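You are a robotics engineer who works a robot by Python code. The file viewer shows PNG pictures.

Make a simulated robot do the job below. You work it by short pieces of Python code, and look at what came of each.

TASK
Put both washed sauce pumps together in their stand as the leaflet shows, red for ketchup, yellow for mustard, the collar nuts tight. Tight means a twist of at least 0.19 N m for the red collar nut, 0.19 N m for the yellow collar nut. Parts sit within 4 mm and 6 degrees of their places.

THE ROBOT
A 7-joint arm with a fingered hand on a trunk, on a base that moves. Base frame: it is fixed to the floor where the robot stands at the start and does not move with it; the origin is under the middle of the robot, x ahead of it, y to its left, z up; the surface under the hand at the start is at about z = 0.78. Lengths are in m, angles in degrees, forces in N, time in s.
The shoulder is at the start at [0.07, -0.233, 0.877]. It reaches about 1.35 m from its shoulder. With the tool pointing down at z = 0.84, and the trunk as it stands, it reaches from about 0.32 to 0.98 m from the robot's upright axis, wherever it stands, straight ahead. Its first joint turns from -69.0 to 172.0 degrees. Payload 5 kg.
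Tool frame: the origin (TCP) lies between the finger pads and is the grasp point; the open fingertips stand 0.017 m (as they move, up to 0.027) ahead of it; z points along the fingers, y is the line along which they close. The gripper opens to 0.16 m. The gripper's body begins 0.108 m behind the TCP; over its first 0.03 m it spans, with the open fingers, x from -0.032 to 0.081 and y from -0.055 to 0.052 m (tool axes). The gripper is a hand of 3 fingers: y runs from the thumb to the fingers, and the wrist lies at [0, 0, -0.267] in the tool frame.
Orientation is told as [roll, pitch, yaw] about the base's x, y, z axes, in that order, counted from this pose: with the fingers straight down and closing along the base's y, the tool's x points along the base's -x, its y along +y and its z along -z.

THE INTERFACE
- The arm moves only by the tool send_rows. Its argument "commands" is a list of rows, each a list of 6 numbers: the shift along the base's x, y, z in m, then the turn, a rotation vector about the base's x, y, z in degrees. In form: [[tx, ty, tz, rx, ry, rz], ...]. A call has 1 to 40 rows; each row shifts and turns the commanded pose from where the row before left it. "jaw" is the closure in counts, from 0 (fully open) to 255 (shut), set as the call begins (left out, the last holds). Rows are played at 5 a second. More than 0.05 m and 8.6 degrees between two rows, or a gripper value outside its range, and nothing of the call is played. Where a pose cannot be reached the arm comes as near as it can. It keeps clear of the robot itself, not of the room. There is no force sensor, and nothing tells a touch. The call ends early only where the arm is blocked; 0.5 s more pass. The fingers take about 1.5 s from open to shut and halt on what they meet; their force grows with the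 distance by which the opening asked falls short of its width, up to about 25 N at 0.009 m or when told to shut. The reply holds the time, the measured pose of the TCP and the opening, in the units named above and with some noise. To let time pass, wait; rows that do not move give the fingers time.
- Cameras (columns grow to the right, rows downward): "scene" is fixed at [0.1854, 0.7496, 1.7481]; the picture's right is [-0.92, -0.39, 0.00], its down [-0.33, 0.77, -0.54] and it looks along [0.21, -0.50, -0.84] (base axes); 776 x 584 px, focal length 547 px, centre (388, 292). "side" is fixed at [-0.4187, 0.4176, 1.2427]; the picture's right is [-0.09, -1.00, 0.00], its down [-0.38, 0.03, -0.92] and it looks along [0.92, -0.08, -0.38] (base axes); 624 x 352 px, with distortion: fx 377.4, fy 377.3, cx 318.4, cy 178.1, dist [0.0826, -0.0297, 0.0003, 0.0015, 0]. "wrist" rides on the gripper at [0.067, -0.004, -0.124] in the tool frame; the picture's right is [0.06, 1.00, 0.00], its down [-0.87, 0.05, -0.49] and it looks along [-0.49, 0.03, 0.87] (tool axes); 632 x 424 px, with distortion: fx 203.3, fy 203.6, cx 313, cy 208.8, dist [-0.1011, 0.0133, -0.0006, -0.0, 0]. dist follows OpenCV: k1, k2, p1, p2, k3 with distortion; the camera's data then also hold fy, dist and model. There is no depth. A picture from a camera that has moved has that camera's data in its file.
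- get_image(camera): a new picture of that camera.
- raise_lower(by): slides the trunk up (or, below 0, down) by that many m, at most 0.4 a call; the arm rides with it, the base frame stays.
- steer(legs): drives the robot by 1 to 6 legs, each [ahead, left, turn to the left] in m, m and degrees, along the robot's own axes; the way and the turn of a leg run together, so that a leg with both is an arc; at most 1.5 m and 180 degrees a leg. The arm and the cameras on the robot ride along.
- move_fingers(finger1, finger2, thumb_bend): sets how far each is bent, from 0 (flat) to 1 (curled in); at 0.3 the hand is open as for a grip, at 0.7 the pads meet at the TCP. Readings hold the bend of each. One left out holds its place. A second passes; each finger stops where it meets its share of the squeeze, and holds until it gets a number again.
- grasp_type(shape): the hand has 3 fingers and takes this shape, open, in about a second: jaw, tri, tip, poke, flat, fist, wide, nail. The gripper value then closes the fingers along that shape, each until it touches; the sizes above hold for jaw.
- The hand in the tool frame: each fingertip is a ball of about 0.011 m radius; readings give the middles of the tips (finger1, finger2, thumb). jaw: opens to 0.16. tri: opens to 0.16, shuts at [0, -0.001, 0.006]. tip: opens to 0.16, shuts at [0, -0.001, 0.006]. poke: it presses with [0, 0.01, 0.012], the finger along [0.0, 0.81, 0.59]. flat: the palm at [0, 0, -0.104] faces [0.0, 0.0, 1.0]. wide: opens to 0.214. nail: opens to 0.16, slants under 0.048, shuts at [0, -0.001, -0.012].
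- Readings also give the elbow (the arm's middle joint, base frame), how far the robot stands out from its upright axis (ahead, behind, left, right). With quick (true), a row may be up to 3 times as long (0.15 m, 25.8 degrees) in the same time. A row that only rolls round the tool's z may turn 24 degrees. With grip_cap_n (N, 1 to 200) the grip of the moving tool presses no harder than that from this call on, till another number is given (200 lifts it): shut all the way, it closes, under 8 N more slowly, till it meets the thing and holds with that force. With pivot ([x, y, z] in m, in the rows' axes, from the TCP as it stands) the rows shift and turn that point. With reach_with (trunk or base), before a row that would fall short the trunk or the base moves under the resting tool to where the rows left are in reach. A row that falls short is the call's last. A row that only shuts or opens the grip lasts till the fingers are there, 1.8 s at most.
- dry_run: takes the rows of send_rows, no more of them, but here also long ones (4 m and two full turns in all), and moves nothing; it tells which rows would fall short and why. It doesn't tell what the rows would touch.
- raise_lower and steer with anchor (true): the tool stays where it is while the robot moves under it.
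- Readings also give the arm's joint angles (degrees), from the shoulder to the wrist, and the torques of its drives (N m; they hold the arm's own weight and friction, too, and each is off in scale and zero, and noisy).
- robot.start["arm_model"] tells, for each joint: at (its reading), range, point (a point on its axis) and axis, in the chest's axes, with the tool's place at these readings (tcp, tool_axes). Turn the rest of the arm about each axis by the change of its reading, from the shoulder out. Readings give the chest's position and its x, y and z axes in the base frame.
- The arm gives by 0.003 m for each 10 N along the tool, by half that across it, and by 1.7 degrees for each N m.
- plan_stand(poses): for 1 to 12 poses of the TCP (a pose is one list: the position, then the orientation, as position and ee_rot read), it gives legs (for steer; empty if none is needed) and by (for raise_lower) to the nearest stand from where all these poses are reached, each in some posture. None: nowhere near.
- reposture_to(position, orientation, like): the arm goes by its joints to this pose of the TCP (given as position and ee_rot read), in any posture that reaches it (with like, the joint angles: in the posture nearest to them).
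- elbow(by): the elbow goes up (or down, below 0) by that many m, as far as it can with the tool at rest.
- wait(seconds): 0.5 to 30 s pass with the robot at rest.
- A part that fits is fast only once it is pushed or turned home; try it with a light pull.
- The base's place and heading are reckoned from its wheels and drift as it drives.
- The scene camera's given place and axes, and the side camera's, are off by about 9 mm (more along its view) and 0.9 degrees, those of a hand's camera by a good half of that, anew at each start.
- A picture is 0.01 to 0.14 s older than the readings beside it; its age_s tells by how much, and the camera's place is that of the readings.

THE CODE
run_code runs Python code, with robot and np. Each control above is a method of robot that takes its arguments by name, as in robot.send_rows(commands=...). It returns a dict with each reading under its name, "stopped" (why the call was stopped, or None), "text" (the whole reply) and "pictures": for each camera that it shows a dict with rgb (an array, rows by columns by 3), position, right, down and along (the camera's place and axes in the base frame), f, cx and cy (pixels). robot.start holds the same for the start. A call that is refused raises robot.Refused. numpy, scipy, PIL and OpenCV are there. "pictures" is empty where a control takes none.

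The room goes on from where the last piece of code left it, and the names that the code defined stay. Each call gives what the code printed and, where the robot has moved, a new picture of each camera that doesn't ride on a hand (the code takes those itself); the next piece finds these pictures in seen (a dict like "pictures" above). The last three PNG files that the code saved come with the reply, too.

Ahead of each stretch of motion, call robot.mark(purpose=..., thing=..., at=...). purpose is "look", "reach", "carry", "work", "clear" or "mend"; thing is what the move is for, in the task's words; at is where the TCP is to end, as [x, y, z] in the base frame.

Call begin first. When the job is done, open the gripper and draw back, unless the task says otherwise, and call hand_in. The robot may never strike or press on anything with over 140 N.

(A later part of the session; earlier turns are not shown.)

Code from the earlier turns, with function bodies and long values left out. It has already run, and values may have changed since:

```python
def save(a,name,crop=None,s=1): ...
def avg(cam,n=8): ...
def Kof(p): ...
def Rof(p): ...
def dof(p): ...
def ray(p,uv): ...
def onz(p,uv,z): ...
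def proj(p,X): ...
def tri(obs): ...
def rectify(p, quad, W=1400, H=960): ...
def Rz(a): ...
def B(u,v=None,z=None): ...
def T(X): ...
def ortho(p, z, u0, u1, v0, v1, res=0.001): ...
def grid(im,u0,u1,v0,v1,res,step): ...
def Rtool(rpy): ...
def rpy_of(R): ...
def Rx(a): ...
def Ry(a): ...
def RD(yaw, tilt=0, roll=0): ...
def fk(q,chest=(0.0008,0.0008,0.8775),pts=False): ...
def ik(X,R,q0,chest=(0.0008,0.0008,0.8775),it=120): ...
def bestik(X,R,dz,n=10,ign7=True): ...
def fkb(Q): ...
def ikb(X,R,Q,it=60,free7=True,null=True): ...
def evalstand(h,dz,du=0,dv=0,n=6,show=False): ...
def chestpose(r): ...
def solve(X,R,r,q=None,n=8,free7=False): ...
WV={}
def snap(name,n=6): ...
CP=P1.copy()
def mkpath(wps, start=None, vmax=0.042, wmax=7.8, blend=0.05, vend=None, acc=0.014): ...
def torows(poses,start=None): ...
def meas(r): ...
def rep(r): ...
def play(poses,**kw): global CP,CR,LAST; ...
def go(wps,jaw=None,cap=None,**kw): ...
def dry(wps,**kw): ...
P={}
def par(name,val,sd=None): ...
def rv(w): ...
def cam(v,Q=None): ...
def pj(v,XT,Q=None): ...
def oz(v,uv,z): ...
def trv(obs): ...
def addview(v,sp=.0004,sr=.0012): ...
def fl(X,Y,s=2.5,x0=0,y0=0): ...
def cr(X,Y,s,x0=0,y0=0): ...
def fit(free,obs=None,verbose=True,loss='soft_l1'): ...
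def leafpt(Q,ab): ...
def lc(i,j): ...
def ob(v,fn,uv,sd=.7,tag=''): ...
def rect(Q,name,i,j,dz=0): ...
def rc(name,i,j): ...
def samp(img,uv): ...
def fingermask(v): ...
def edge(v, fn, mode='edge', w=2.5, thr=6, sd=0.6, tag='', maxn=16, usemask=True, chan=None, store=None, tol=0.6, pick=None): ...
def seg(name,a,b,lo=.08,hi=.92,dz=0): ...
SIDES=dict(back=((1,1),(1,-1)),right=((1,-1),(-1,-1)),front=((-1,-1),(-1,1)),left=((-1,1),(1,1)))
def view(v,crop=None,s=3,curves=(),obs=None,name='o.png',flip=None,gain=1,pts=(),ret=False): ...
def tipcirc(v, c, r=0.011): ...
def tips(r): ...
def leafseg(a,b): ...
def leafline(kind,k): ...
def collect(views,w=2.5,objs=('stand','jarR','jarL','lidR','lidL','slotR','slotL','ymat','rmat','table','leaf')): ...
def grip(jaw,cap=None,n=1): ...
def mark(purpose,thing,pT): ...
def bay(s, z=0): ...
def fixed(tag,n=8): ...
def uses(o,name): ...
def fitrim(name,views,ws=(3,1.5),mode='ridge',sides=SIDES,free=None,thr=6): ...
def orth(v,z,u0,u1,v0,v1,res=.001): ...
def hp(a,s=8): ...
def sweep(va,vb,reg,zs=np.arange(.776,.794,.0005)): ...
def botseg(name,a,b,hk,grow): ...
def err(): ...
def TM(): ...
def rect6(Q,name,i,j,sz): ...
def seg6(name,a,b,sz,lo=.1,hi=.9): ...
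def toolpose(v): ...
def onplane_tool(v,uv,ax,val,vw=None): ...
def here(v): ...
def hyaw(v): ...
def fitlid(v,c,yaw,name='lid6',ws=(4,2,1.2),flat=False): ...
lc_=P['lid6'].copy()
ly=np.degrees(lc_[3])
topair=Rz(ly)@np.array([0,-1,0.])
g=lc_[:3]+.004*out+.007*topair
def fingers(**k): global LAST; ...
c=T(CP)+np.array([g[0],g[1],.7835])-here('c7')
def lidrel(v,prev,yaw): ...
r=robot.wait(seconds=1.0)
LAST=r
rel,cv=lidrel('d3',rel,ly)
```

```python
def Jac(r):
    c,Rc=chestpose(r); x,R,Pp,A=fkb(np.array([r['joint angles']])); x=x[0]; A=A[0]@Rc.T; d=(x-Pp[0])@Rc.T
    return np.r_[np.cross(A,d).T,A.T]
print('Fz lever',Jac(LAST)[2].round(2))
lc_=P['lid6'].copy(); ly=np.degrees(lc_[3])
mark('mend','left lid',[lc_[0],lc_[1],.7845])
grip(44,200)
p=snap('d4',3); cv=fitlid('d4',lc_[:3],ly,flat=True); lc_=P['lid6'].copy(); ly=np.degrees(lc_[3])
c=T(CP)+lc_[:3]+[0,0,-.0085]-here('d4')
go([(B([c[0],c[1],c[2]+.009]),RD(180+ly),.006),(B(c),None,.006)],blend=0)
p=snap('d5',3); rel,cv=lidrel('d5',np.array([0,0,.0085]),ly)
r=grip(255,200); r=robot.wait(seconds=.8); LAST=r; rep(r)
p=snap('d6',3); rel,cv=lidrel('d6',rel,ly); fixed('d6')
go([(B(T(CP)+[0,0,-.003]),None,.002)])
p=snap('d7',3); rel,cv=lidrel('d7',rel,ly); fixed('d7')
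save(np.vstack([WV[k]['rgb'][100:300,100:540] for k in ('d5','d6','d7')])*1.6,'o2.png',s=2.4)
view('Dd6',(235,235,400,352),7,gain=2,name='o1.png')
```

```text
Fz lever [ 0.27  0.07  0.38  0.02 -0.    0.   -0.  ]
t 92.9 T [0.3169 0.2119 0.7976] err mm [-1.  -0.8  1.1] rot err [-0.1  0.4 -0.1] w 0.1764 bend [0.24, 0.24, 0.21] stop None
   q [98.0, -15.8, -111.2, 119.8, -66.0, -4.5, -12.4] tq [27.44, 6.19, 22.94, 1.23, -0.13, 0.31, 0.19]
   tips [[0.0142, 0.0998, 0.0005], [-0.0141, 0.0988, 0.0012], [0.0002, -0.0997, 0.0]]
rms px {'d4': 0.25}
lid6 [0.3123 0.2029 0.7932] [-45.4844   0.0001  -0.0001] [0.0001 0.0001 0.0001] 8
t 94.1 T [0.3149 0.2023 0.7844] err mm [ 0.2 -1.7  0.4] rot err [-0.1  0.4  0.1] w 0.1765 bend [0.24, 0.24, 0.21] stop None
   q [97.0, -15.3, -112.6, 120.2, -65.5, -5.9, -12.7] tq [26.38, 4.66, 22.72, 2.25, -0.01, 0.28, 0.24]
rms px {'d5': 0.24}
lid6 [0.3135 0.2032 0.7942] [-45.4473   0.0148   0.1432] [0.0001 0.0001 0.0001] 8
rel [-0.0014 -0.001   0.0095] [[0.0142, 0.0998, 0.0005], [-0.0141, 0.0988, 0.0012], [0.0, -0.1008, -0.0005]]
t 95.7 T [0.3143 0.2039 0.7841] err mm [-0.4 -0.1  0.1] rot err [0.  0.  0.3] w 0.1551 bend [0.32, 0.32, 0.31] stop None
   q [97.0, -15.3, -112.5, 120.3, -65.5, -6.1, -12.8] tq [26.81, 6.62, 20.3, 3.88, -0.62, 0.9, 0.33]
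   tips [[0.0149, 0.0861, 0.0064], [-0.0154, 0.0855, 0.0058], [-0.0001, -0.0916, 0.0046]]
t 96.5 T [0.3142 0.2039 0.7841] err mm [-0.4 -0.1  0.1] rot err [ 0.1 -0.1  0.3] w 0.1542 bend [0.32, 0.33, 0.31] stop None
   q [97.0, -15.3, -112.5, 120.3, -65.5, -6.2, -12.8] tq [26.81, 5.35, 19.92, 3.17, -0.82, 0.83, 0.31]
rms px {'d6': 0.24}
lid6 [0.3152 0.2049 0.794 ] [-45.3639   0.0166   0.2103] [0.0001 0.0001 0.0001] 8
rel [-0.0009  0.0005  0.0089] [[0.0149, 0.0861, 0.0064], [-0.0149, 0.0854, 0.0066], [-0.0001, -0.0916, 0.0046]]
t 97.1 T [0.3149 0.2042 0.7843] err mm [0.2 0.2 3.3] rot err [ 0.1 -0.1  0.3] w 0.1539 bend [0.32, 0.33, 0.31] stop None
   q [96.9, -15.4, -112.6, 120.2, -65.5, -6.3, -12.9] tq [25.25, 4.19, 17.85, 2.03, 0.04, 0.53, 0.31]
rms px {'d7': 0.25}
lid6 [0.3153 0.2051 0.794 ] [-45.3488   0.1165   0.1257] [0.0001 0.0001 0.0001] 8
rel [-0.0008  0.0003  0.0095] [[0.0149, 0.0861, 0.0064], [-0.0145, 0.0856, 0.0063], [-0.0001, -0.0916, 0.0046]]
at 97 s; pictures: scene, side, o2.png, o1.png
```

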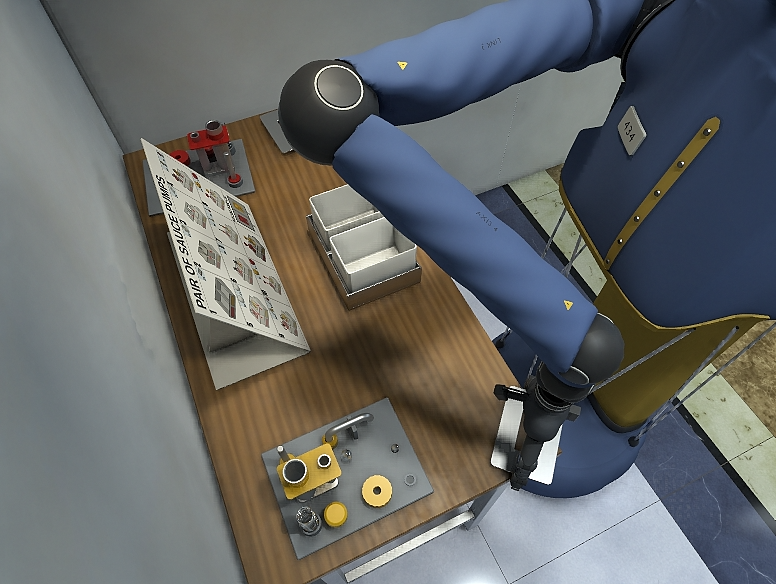

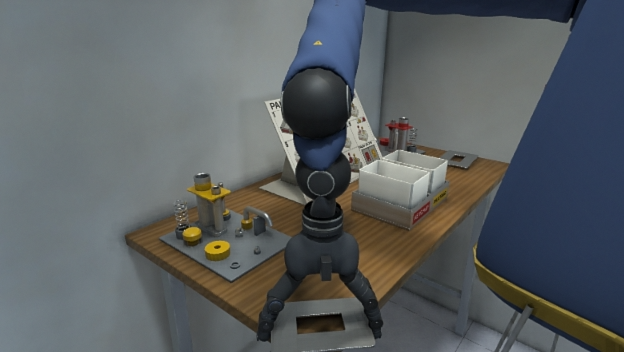

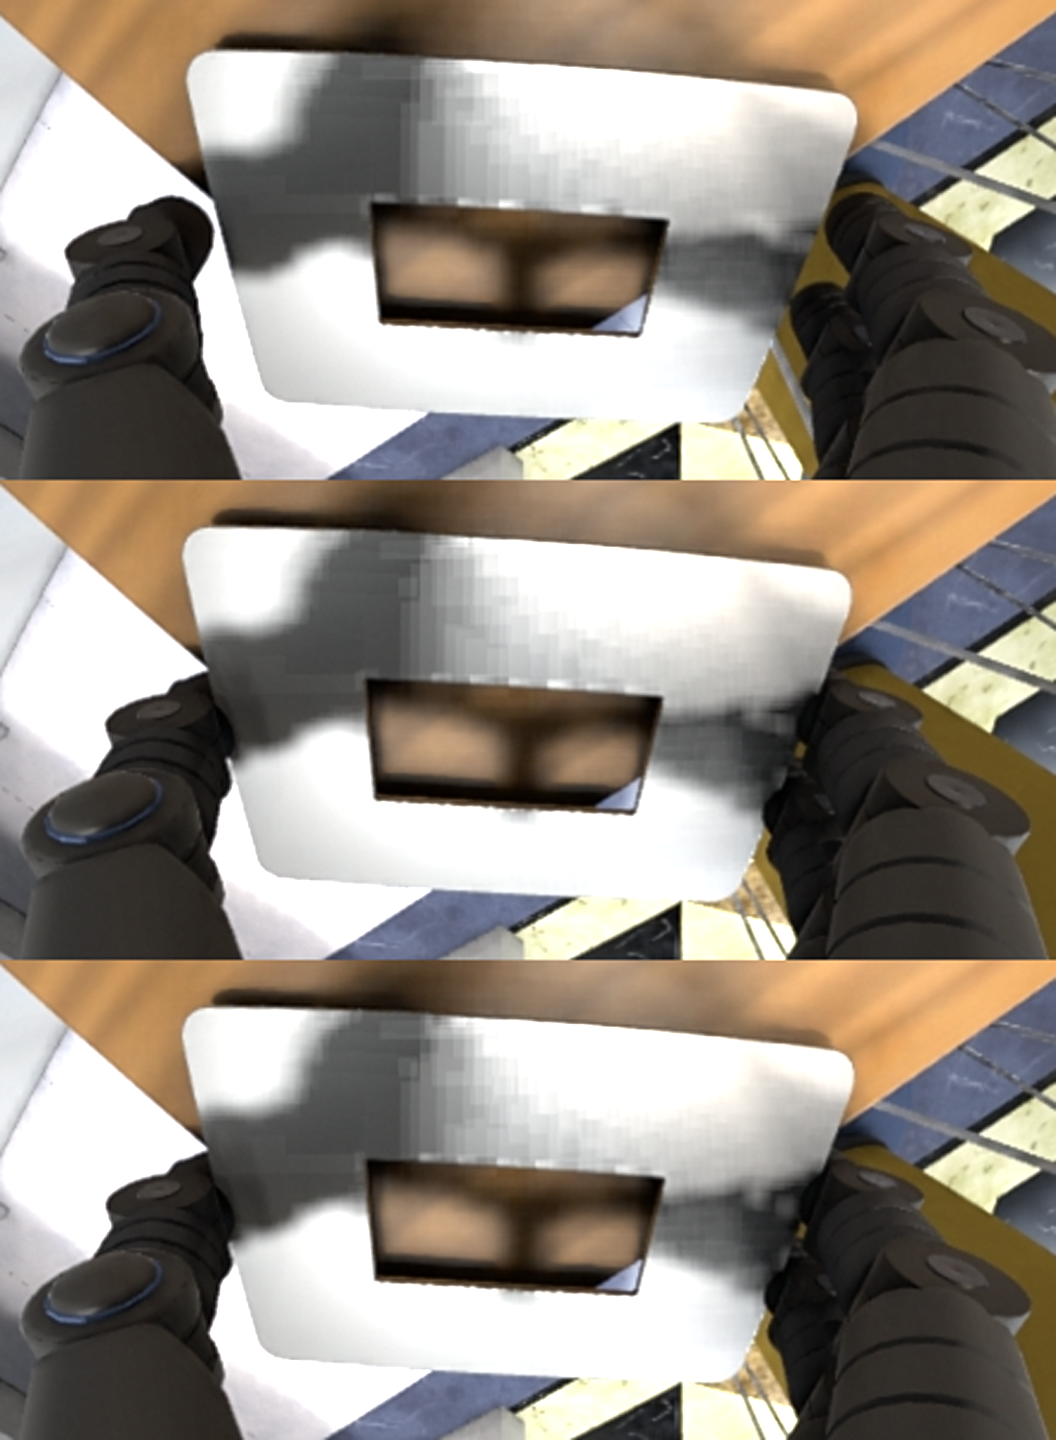

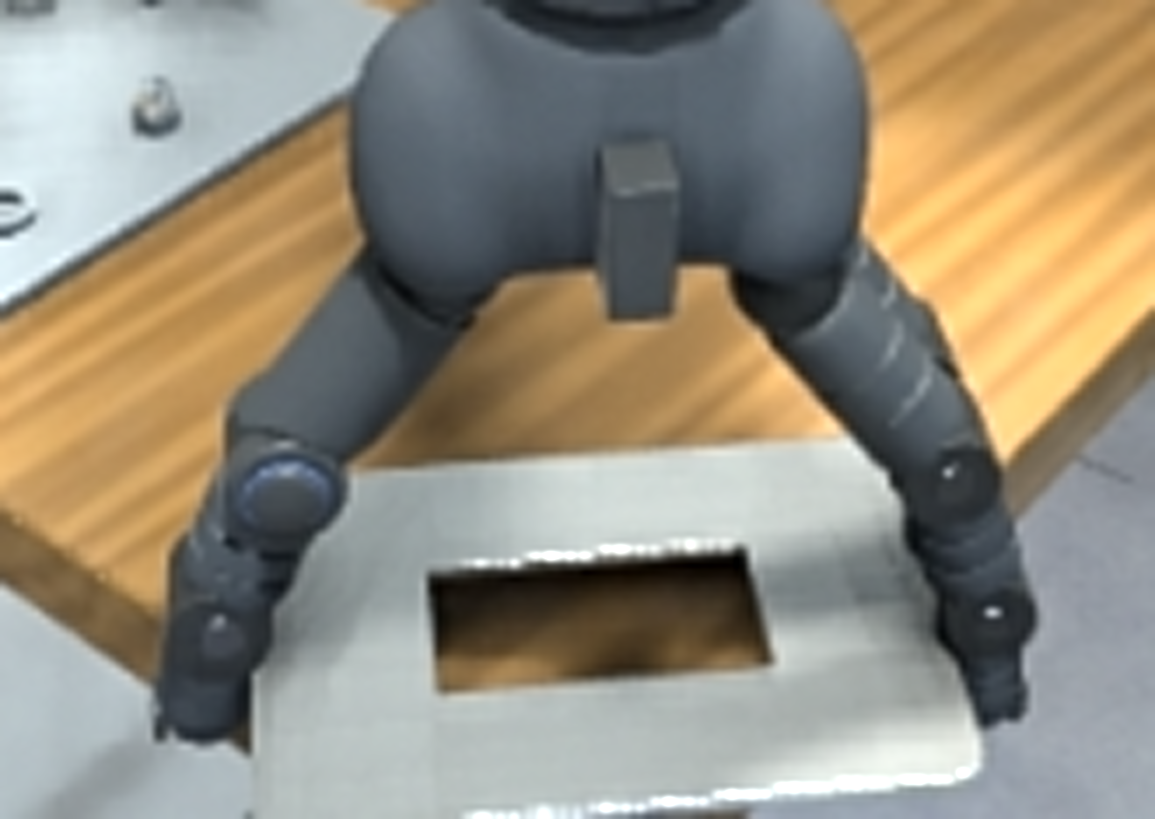

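```python
mark('carry','left lid',bay(1,.892))
go([(B(T(CP)+[0,0,.0095]),None,.003)])
p=snap('d8',3); rel,cv=lidrel('d8',rel,ly)
r=robot.wait(seconds=1.0); LAST=r; rep(r)
p=snap('d9',3); rel,cv=lidrel('d9',rel,ly); fixed('d9')
view('d9',(100,70,540,320),3,curves=cv,name='o1.png',gain=1.6); view('Dd9',(235,235,400,352),7,gain=2,name='o2.png')
```

```text
t 98.4 T [0.3145 0.2041 0.7902] err mm [-0.1  0.1 -0.3] rot err [-0.1  0.4  0.1] w 0.155 bend [0.32, 0.32, 0.31] stop None
   q [97.4, -15.2, -112.0, 120.5, -65.8, -5.5, -12.5] tq [27.53, 6.29, 23.96, 1.71, -0.25, 0.36, 0.24]
rms px {'d8': 0.24}
lid6 [0.3144 0.2049 0.7997] [-45.5127  -0.0507  -0.3149] [0.0001 0.0001 0.0001] 8
rel [-0.0009  0.0004  0.0082] [[0.0149, 0.0861, 0.0064], [-0.015, 0.0864, 0.0067], [0.0, -0.092, 0.0051]]
t 99.4 T [0.3144 0.2043 0.7904] err mm [-0.3  0.3 -0.1] rot err [-0.1  0.4  0.1] w 0.1552 bend [0.32, 0.33, 0.31] stop None
   q [97.4, -15.3, -111.9, 120.5, -65.8, -5.5, -12.4] tq [27.39, 6.12, 23.54, 1.92, -0.04, 0.37, 0.24]
rms px {'d9': 0.23}
lid6 [0.3146 0.2052 0.7974] [-45.5915  -0.0762  -1.8754] [0.0001 0.0001 0.0001] 8
rel [-0.0008  0.0007  0.0058] [[0.0154, 0.0847, 0.0072], [-0.0142, 0.0848, 0.0066], [0.0, -0.092, 0.0051]]
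at 99 s; pictures: scene, side, o1.png, o2.png
```

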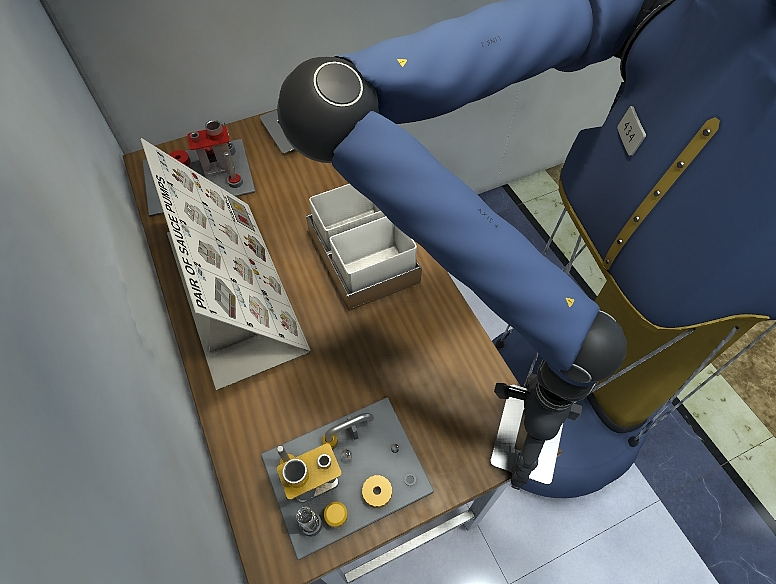

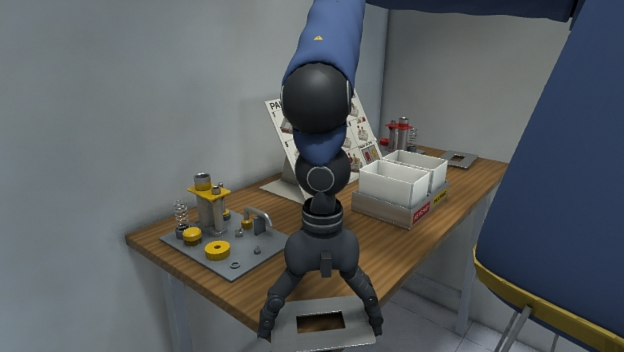

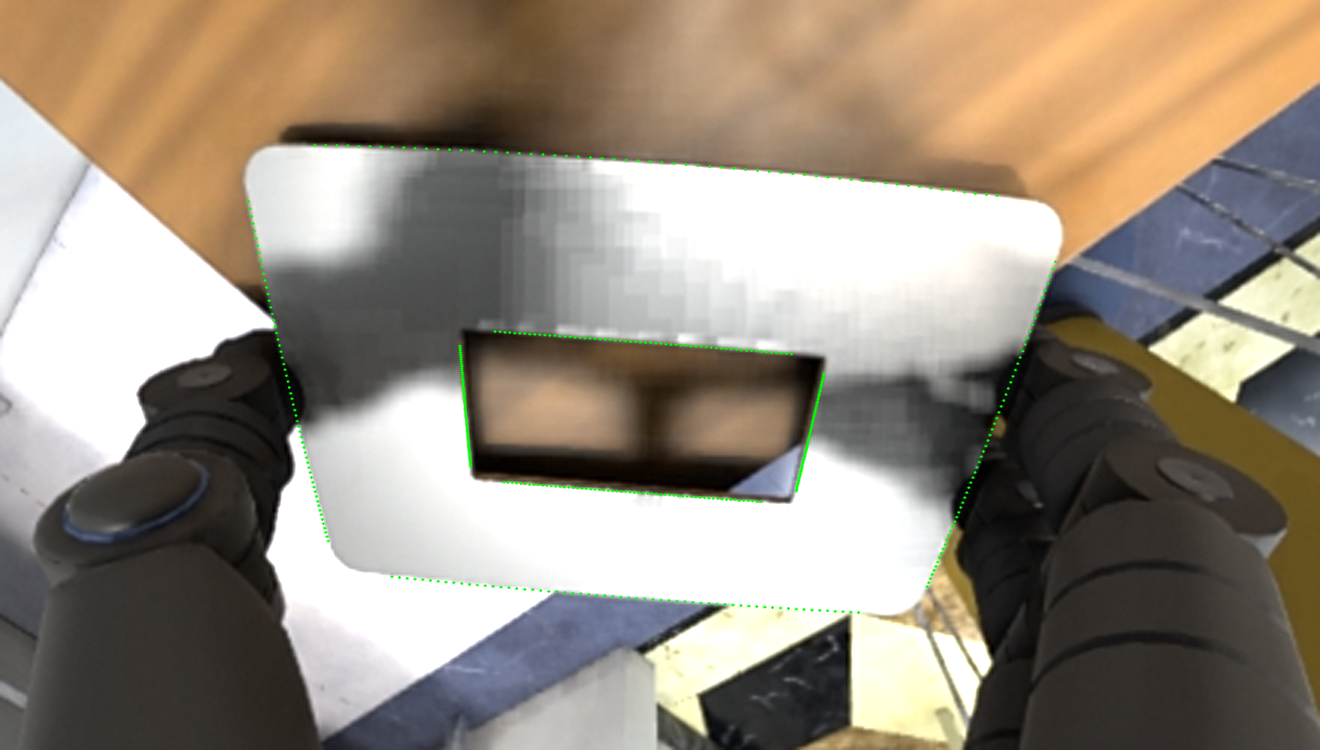

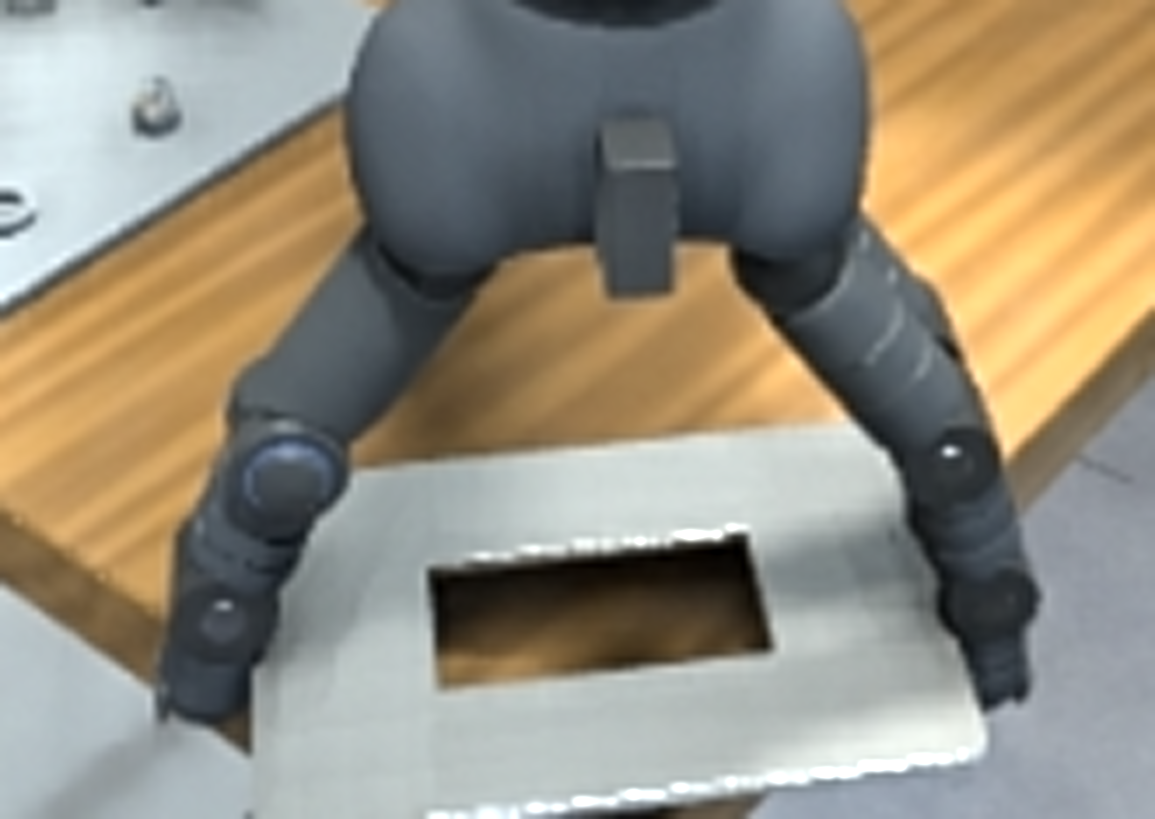

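```python
ROLL=4.5
mark('mend','left lid',[.3146,.2052,.7885])
play(mkpath([(B(T(CP)+[0,0,-.002]),RD(180+ly,0,ROLL))],wmax=1.2),jaw=48)
p=snap('e0',3); cv=fitlid('e0',[.3146,.2052,.7938],ly,flat=True); lc_=P['lid6'].copy(); ly=np.degrees(lc_[3])
d=lc_[:3]+[0,0,-.0053]-here('e0'); print('to go',d,LAST['fingertips'])
play([(CP+B(d),RD(180+ly,0,ROLL))]*2,jaw=255)
r=grip(255)
p=snap('e1',3); rel,cv=lidrel('e1',np.array([0,0,.0053]),ly)
mark('carry','left lid',bay(1,.895))
go([(B(T(CP)+[0,0,.007]),None,.003)])
p=snap('e2',3); rel,cv=lidrel('e2',rel,ly)
r=robot.wait(seconds=1.5); LAST=r; rep(r)
p=snap('e3',3); rel,cv=lidrel('e3',rel,ly); fixed('e3')
view('e3',(100,70,540,320),3,curves=cv,name='o1.png',gain=1.6); view('De3',(235,235,400,352),7,gain=2,name='o2.png')
```

```text
t 100.9 T [0.3159 0.2039 0.7879] err mm [ 1.3 -0.1 -0.6] rot err [ 0.1 -0.1  0.1] w 0.1727 bend [0.25, 0.25, 0.22] stop None
   q [97.1, -16.2, -111.9, 117.6, -66.9, -0.4, -14.1] tq [27.74, 4.94, 23.47, 1.82, -0.12, 0.36, 0.28]
rms px {'e0': 0.26}
lid6 [0.3149 0.2045 0.7932] [-45.5512   0.       0.    ] [0.0001 0.0001 0.0001] 8
to go [0.0003 0.001  0.    ] [[0.0151, 0.0972, 0.0021], [-0.0149, 0.0973, 0.0037], [0.0005, -0.0986, 0.0017]]
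t 101.8 T [0.3146 0.2049 0.7885] err mm [-0.3 -0.1 -0.1] rot err [-0.  -0.1  0.2] w 0.1552 bend [0.31, 0.32, 0.31] stop None
   q [97.2, -16.2, -111.8, 117.5, -67.0, -0.4, -14.2] tq [27.57, 6.38, 23.96, 1.18, -0.12, 0.27, 0.22]
t 102.5 T [0.3164 0.2055 0.7903] err mm [1.5 0.5 1.7] rot err [ 0.1 -0.2  0.2] w 0.1529 bend [0.33, 0.33, 0.31] stop None
   q [97.2, -16.2, -111.8, 117.5, -67.0, -0.4, -14.2] tq [27.16, 5.38, 22.06, 2.49, -0.4, 0.74, 0.26]
   tips [[0.0153, 0.0848, 0.0057], [-0.0149, 0.0854, 0.0069], [-0.0002, -0.0906, 0.0052]]
rms px {'e1': 0.25}
lid6 [0.3164 0.2054 0.7934] [-45.5346   0.0548   0.0482] [0.0001 0.0001 0.0001] 8
rel [-0.0008  0.0007  0.0044] [[0.0153, 0.0848, 0.0057], [-0.0149, 0.0854, 0.0069], [-0.0002, -0.0906, 0.0052]]
t 103.5 T [0.3138 0.2041 0.7951] err mm [-1.2 -0.9 -0.5] rot err [ 0.1 -0.1  0.3] w 0.1525 bend [0.33, 0.33, 0.31] stop None
   q [97.6, -16.1, -111.2, 117.8, -67.2, 0.1, -13.9] tq [27.51, 7.02, 24.3, 1.32, -0.22, 0.46, 0.28]
rms px {'e2': 0.25}
lid6 [0.3136 0.2048 0.8002] [-45.5014   0.9606  -0.0573] [0.0001 0.0001 0.0001] 8
rel [-0.0007  0.0008  0.0042] [[0.0153, 0.0848, 0.0057], [-0.0149, 0.0854, 0.0069], [-0.0001, -0.0912, 0.0042]]
t 105.0 T [0.3139 0.2042 0.795 ] err mm [-1.1 -0.7 -0.6] rot err [-0.  -0.1  0.2] w 0.1524 bend [0.33, 0.33, 0.31] stop None
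   q [97.6, -16.1, -111.2, 117.8, -67.2, 0.1, -13.9] tq [27.6, 5.81, 24.62, 1.63, -0.07, 0.41, 0.22]
rms px {'e3': 0.25}
lid6 [0.3139 0.2051 0.8003] [-45.5662   0.9661  -0.0583] [0.0001 0.0001 0.0001] 8
rel [-0.0007  0.001   0.0044] [[0.0153, 0.0848, 0.0057], [-0.0149, 0.0854, 0.0069], [-0.0001, -0.0912, 0.0042]]
at 105 s; pictures: scene, side, o1.png, o2.png
```

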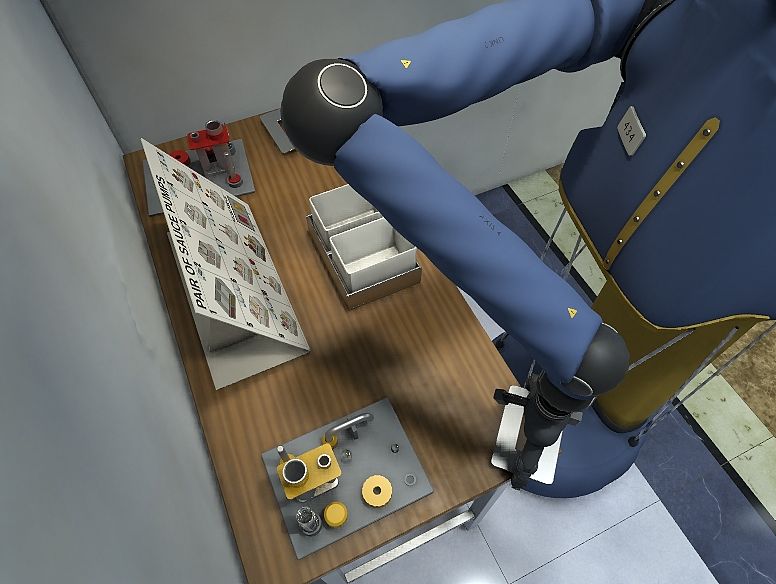

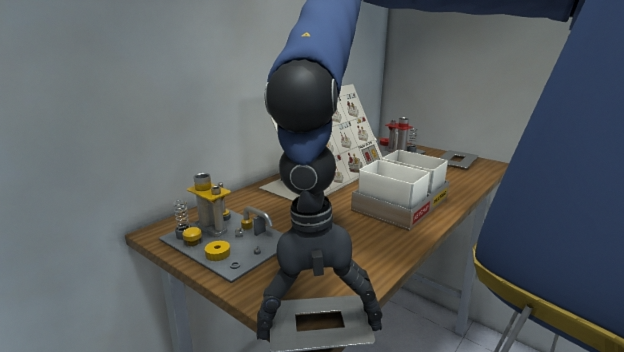

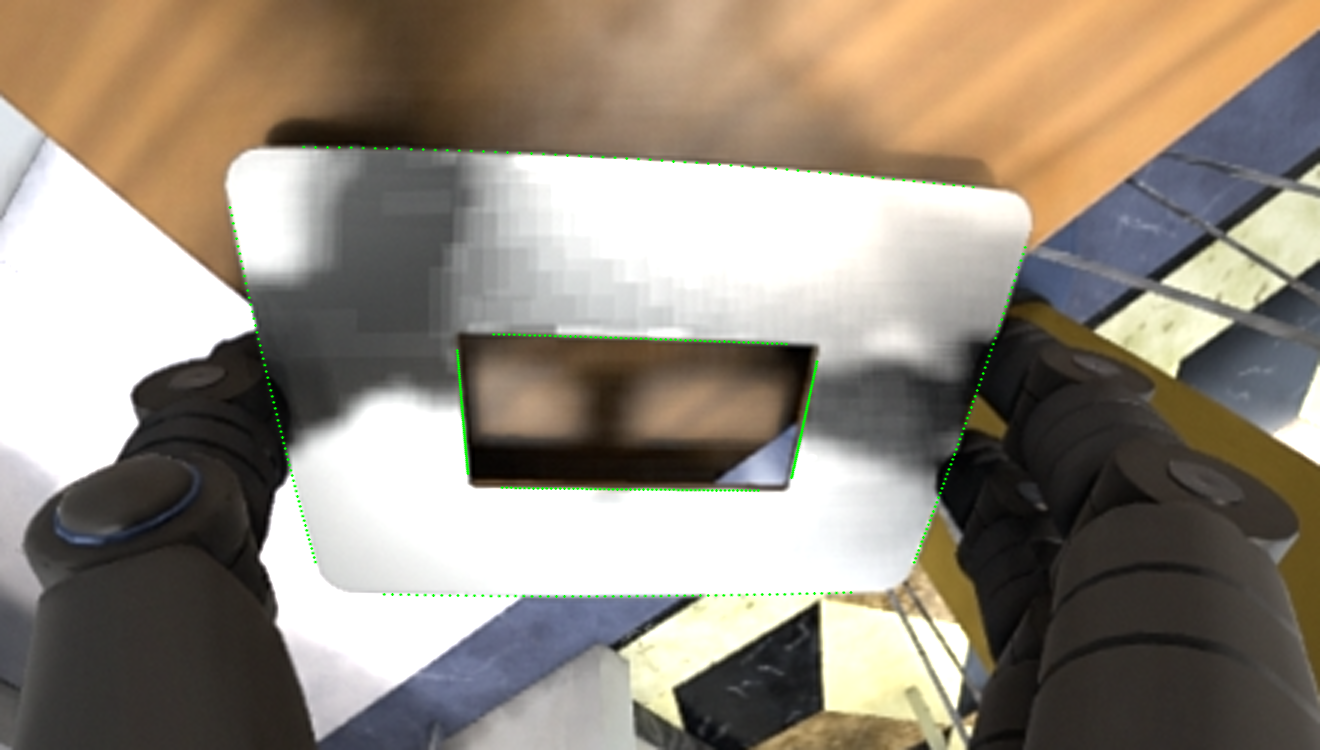

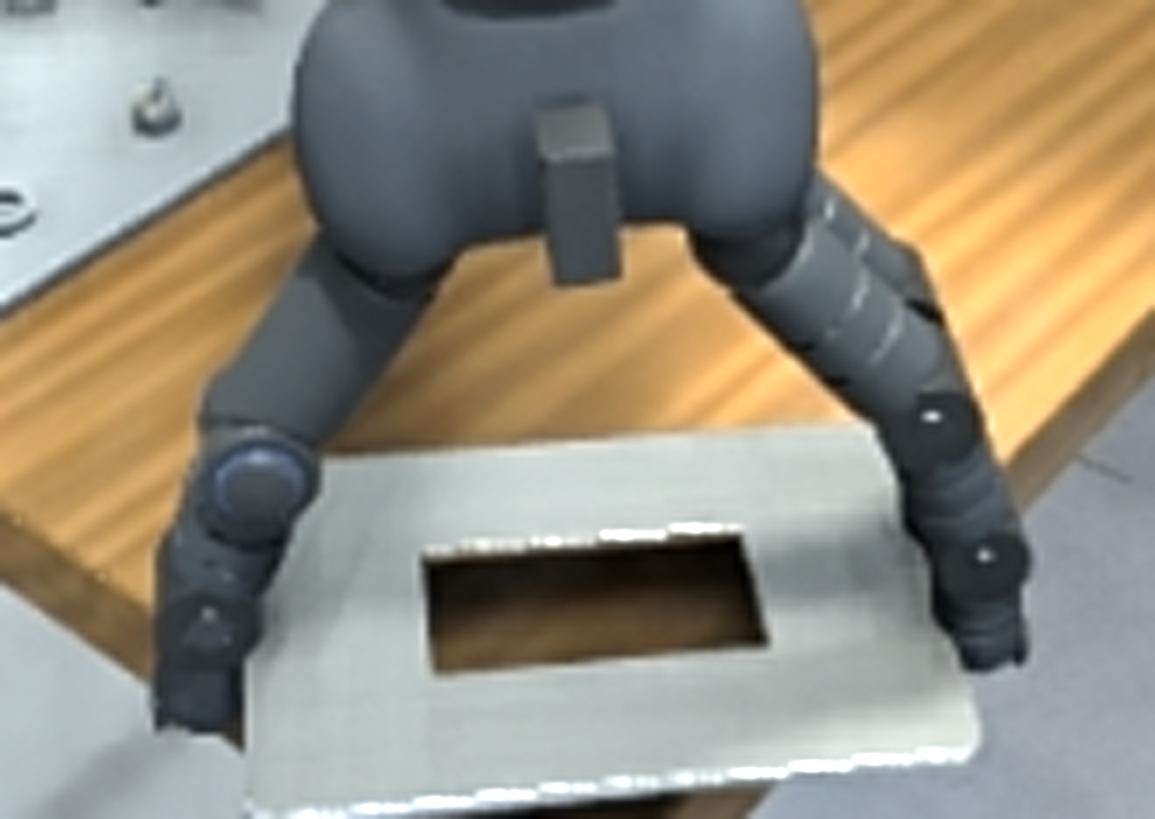

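```python
L=fitrim('jarK',['b1','Sb2','Db2','Sb9','Db9','Dc6'],ws=(2,1.2)); L=fitrim('jarY',['a8','b0','b1','S9','D9','Sb2','Db9'],ws=(2,1.2))
jk=P['jarK']; ky=np.degrees(jk[3]); dy=hyaw('e3')-ly; print(dy,ky)
h=np.array([jk[0],jk[1],.917]); c=T(CP)
mark('carry','left lid',[jk[0],jk[1],.897])
go([(B(c+[0,0,.05]),RD(180+ly,0,ROLL),.016),(B([.39,.02,.95]),RD(105,0,ROLL)),(B([h[0],h[1],.952]),RD(90+ky,0,ROLL)),(B(h),None,.012)],blend=[.02,.1,.02],vmax=.03,wmax=5,acc=.006)
p=snap('e4',6); fixed('e4')
cv=fitlid('e4',here('e4')+[0,0,.0044],90+ky); print('rel',P['lid6'][:3]-here('e4'))
view('e4',s=2.2,curves=cv+[seg('jarY',*s) for s in SIDES.values()],name='o1.png'); view('De4',(340,120,460,230),9,gain=1.6,name='o2.png')
```

```text
rms px {'b1': 0.4, 'Sb2': 0.12, 'Db2': 0.28, 'Sb9': 0.16, 'Db9': 0.22, 'Dc6': 0.16}
jarK [ 0.417  -0.2332  0.8989 -0.0067  0.147   0.0965] [0.0001 0.0002 0.0001 0.0035 0.0002 0.0002]
rms px {'a8': 0.3, 'b0': 0.68, 'b1': 0.57, 'S9': 0.23, 'D9': 0.28, 'Sb2': 0.26, 'Db9': 0.3}
jarY [ 0.4148 -0.3487  0.8992 -0.0168  0.1473  0.0966] [0.0001 0.0001 0.0002 0.0029 0.0002 0.0002]
-179.85736092126396 -0.38544986937719583
t 111.0 T [ 0.4168 -0.234   0.9175] err mm [-0.3 -0.8  0.5] rot err [-0.2  0.2 -0.1] w 0.1517 bend [0.34, 0.34, 0.32] stop None
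   q [111.6, 38.7, -117.2, 133.1, -70.3, 7.8, -9.6] tq [28.7, -7.31, 22.04, -1.77, -0.18, 0.48, 0.21]
rms px {'e4': 0.18}
lid6 [ 0.4214 -0.2327  0.9221] [89.1812 -0.5795 -0.0781] [0.0001 0.0001 0.0001] 8
rel [0.0036 0.0006 0.0039]
at 111 s; pictures: scene, side, o1.png, o2.png
```

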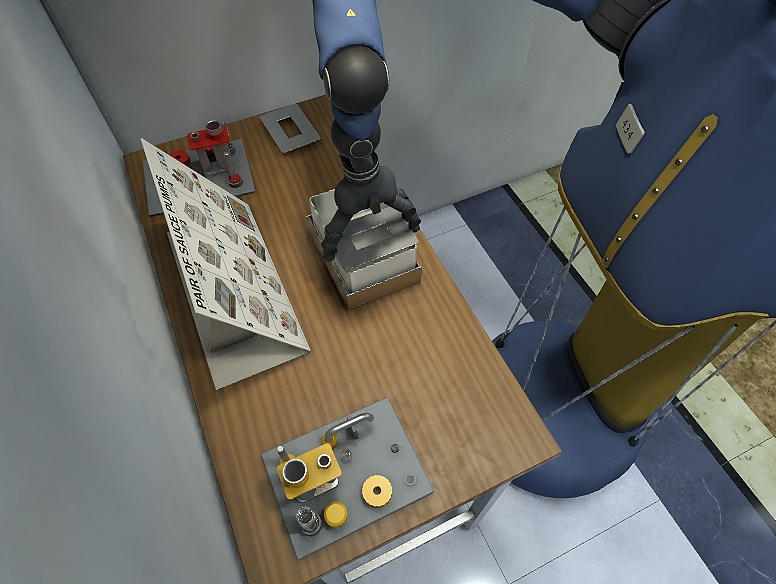

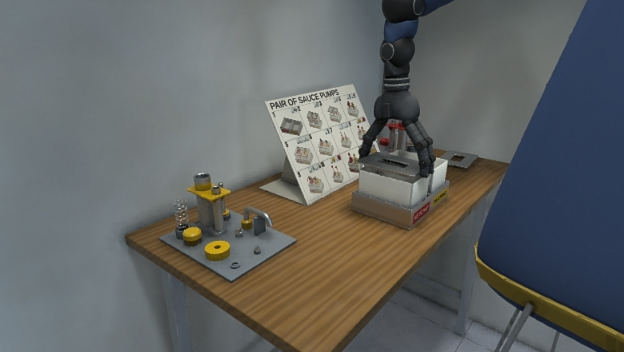

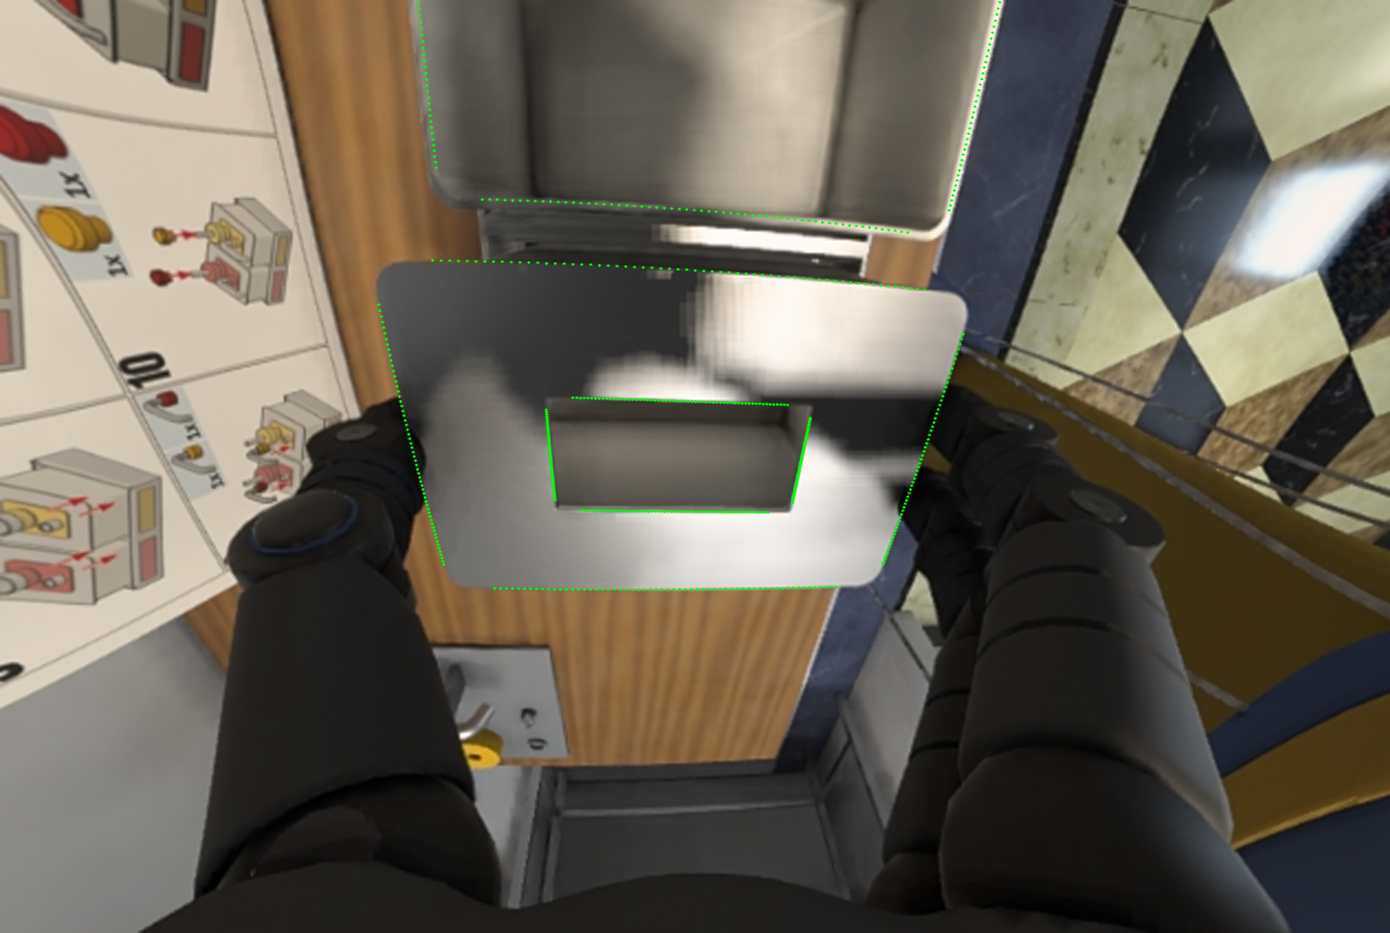

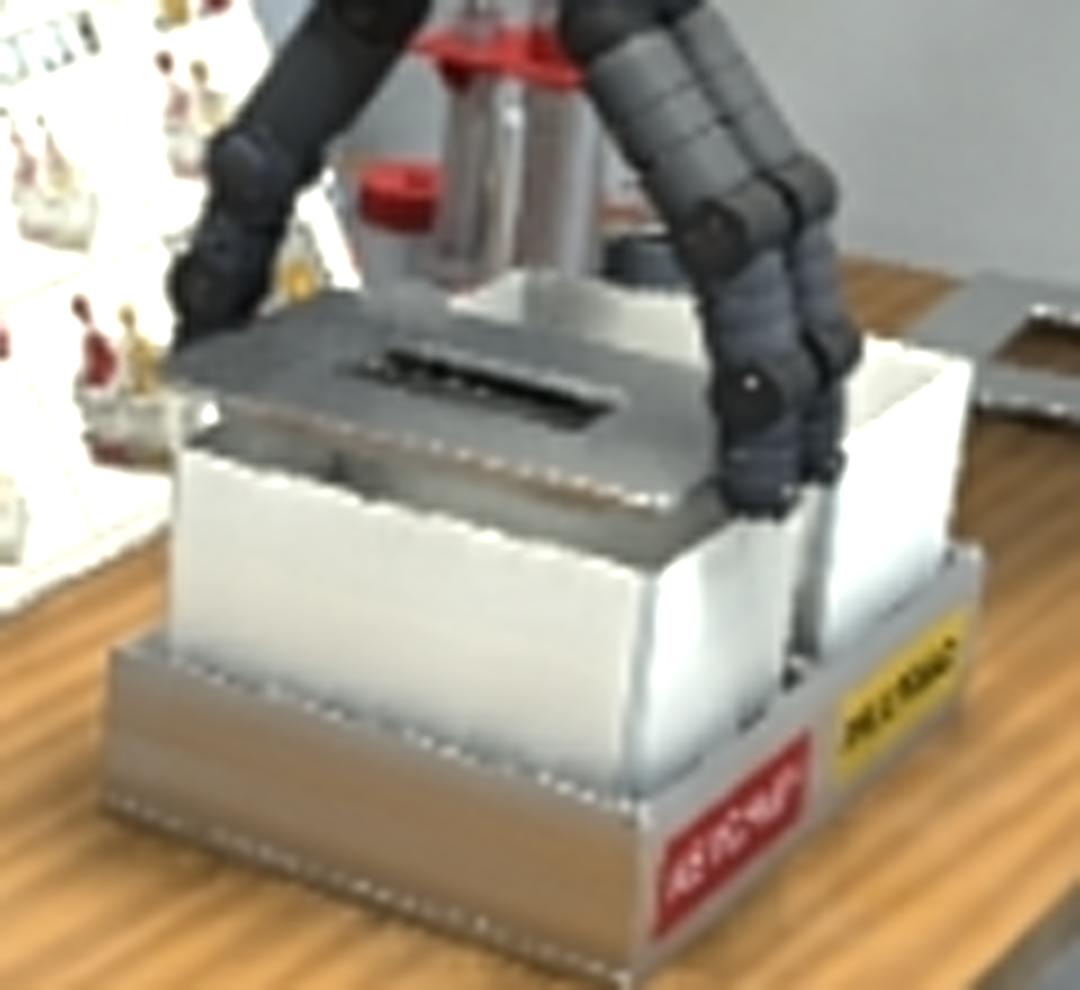

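```python
par('jarH',P['jarY']+[.001,0,0,0,0,0],[1,1,.0007,.003,1e-4,1e-4])
for w in (2,1.2):
    L=[]
    for k in ('left','front','back'): edge('e4',seg('jarH',*SIDES[k]),'ridge',w=w,thr=3,store=L,usemask=False)
    SD,_=fit(['jarH'],L,loss='cauchy')
dv=P['jarH'][:3]-P['jarY'][:3]; print('view offset',dv,len(L))
tgt=P['jarK'][:3]+dv; d=tgt-P['lid6'][:3]; print(d)
c=T(CP)+[d[0],d[1],0]
go([(B(c+[0,0,-.006]),RD(90+ky+.3,0,ROLL),.004),(B([c[0],c[1],.8965]),None,.004)],blend=0)
p=snap('e5',4); fixed('e5'); cv=fitlid('e5',[tgt[0],tgt[1],.901],90+ky); print('rel',P['lid6'][:3]-here('e5'))
view('De5',(340,120,460,230),9,gain=1.6,name='o2.png')
```

```text
rms px {'e4': 0.19}
rms px {'e4': 0.18}
view offset [ 0.0002 -0.      0.0009] 3
[-0.0041 -0.0005 -0.0223]
t 112.6 T [ 0.4145 -0.2342  0.8995] err mm [ 1.6 -0.5  3. ] rot err [ 0.3 -0.   0.1] w 0.1518 bend [0.34, 0.34, 0.32] stop None
   q [110.0, 38.7, -118.5, 133.0, -68.9, 5.3, -10.5] tq [27.83, -5.99, 19.1, -1.65, -0.53, 0.33, 0.2]
rms px {'e5': 0.19}
lid6 [ 0.4183 -0.2327  0.9033] [89.6388  0.0398 -0.103 ] [0.0001 0.0001 0.0001] 8
rel [0.0035 0.0007 0.0042]
at 113 s; pictures: scene, side, o2.png
```

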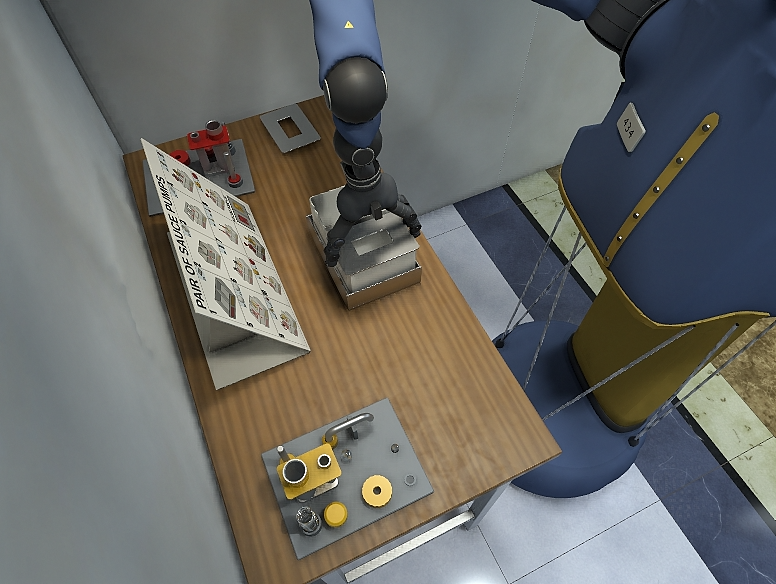

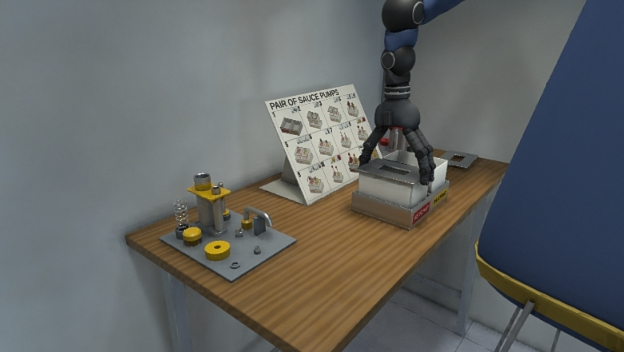

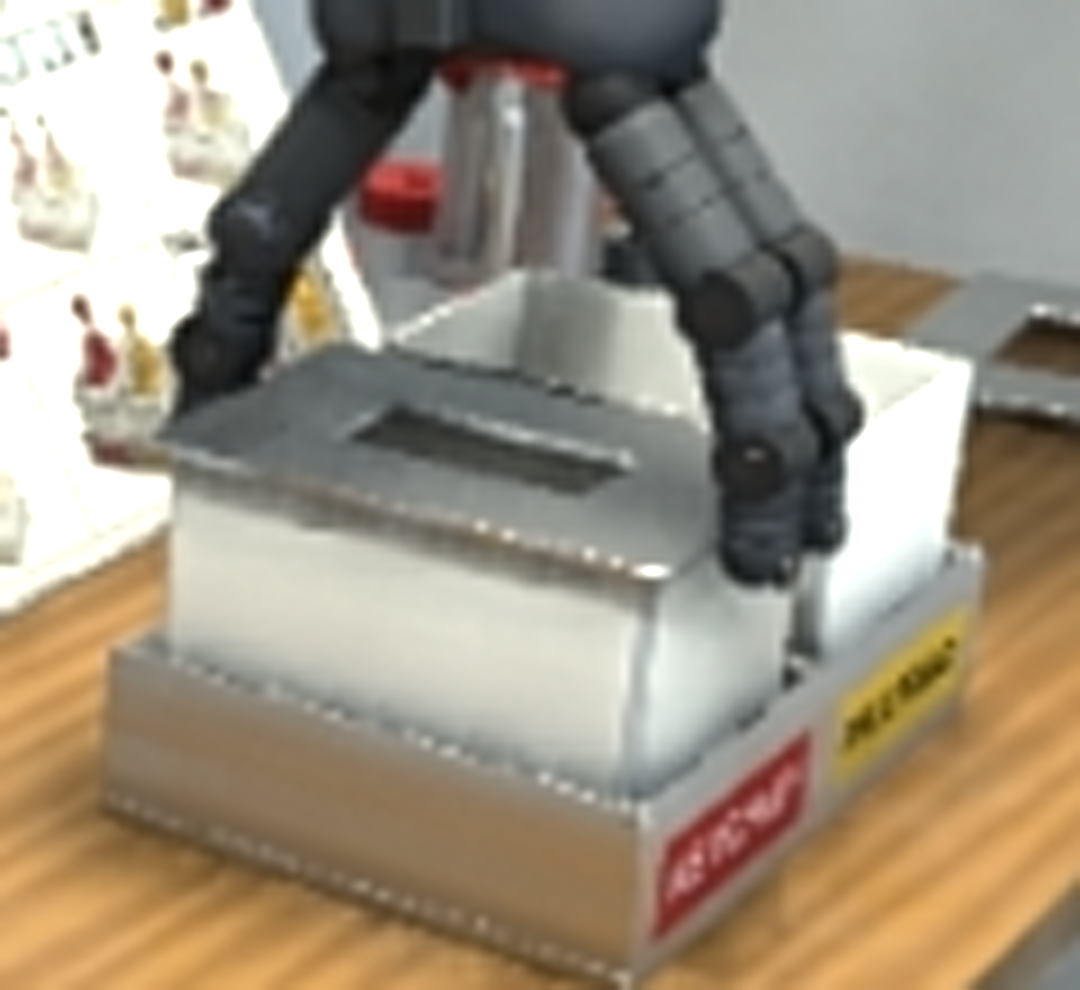

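```python
print('wall',oz('S',[cr(90,466,6,400,140),cr(318,384,6,400,140),cr(650,262,6,400,140),cr(872,180,6,400,140),cr(985,135,6,400,140)],0.0))
def armpts(X,R,r):
    q,m,e=solve(X,R,r); c,Rc=chestpose(r); x,_,Pp,A=fkb(q[None]); return q.round(),round(m),T(Pp[0,3:6]@Rc.T+c).round(3)
print(armpts(B(.301,-.786,.789),RD(44,0,ROLL),LAST)); print(armpts(B(.42,-.745,.80),RD(3),LAST))
c=T(CP); j=P['slotR']; g=np.array([j[0],j[1],.8015]); yw=np.degrees(j[3])
mark('clear','left lid',c+[0,0,.05])
grip(40)
p=snap('e6',4)
mark('reach','right lid',g)
go([(B(c+[0,-.005,.06]),RD(88,0,2)),(B([g[0],g[1]+.03,.95]),RD(yw+10)),(B([g[0],g[1],.862]),RD(yw))],blend=[.03,.06])
p=snap('e7',8); fixed('e7')
cv=fitlid('e7',[j[0],j[1],.793],yw,flat=True); print(here('e7'))
view('e7',s=2.2,curves=cv,name='o1.png')
```

```text
wall [[-0.065  -0.9116  0.    ]
 [-0.2444 -0.9073 -0.    ]
 [-0.5184 -0.903   0.    ]
 [-0.71   -0.9003 -0.    ]
 [-0.8122 -0.9017  0.    ]]
(array([ 101.,   87., -117.,   98.,  -76.,    1.,  -44.]), 8, array([[-0.086, -0.772,  1.272],
       [ 0.321, -0.804,  1.149],
       [ 0.316, -0.801,  1.055]]))
(array([ 103.,   76., -122.,   97.,  -71.,    1.,    6.]), 13, array([[ 0.017, -0.77 ,  1.297],
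       [ 0.42 , -0.744,  1.161],
       [ 0.42 , -0.745,  1.067]]))
t 114.1 T [ 0.4144 -0.2342  0.8969] err mm [ 1.4 -0.5  0.4] rot err [ 0.3 -0.   0.1] w 0.1818 bend [0.23, 0.23, 0.16] stop None
   q [109.8, 38.7, -118.5, 133.0, -68.9, 5.1, -10.5] tq [28.67, -6.06, 21.43, -0.2, -0.07, 0.4, 0.22]
   tips [[0.0151, 0.1006, 0.0003], [-0.0154, 0.1005, -0.0007], [0.0001, -0.1016, -0.0027]]
t 118.2 T [ 0.4209 -0.7419  0.8633] err mm [0.1 2.1 1.3] rot err [0.3 0.  0.1] w 0.1808 bend [0.22, 0.23, 0.16] stop None
   q [117.4, 75.8, -130.0, 99.6, -75.8, 4.0, 7.8] tq [21.04, -28.85, 27.33, -1.79, 0.11, 0.32, 0.2]
rms px {'e7': 0.29}
lid6 [ 0.4212 -0.7438  0.7916] [ 3.1928 -0.     -0.    ] [0.0001 0.0001 0.0003] 8
[ 0.4206 -0.743   0.862 ]
at 118 s; pictures: scene, side, o1.png
```

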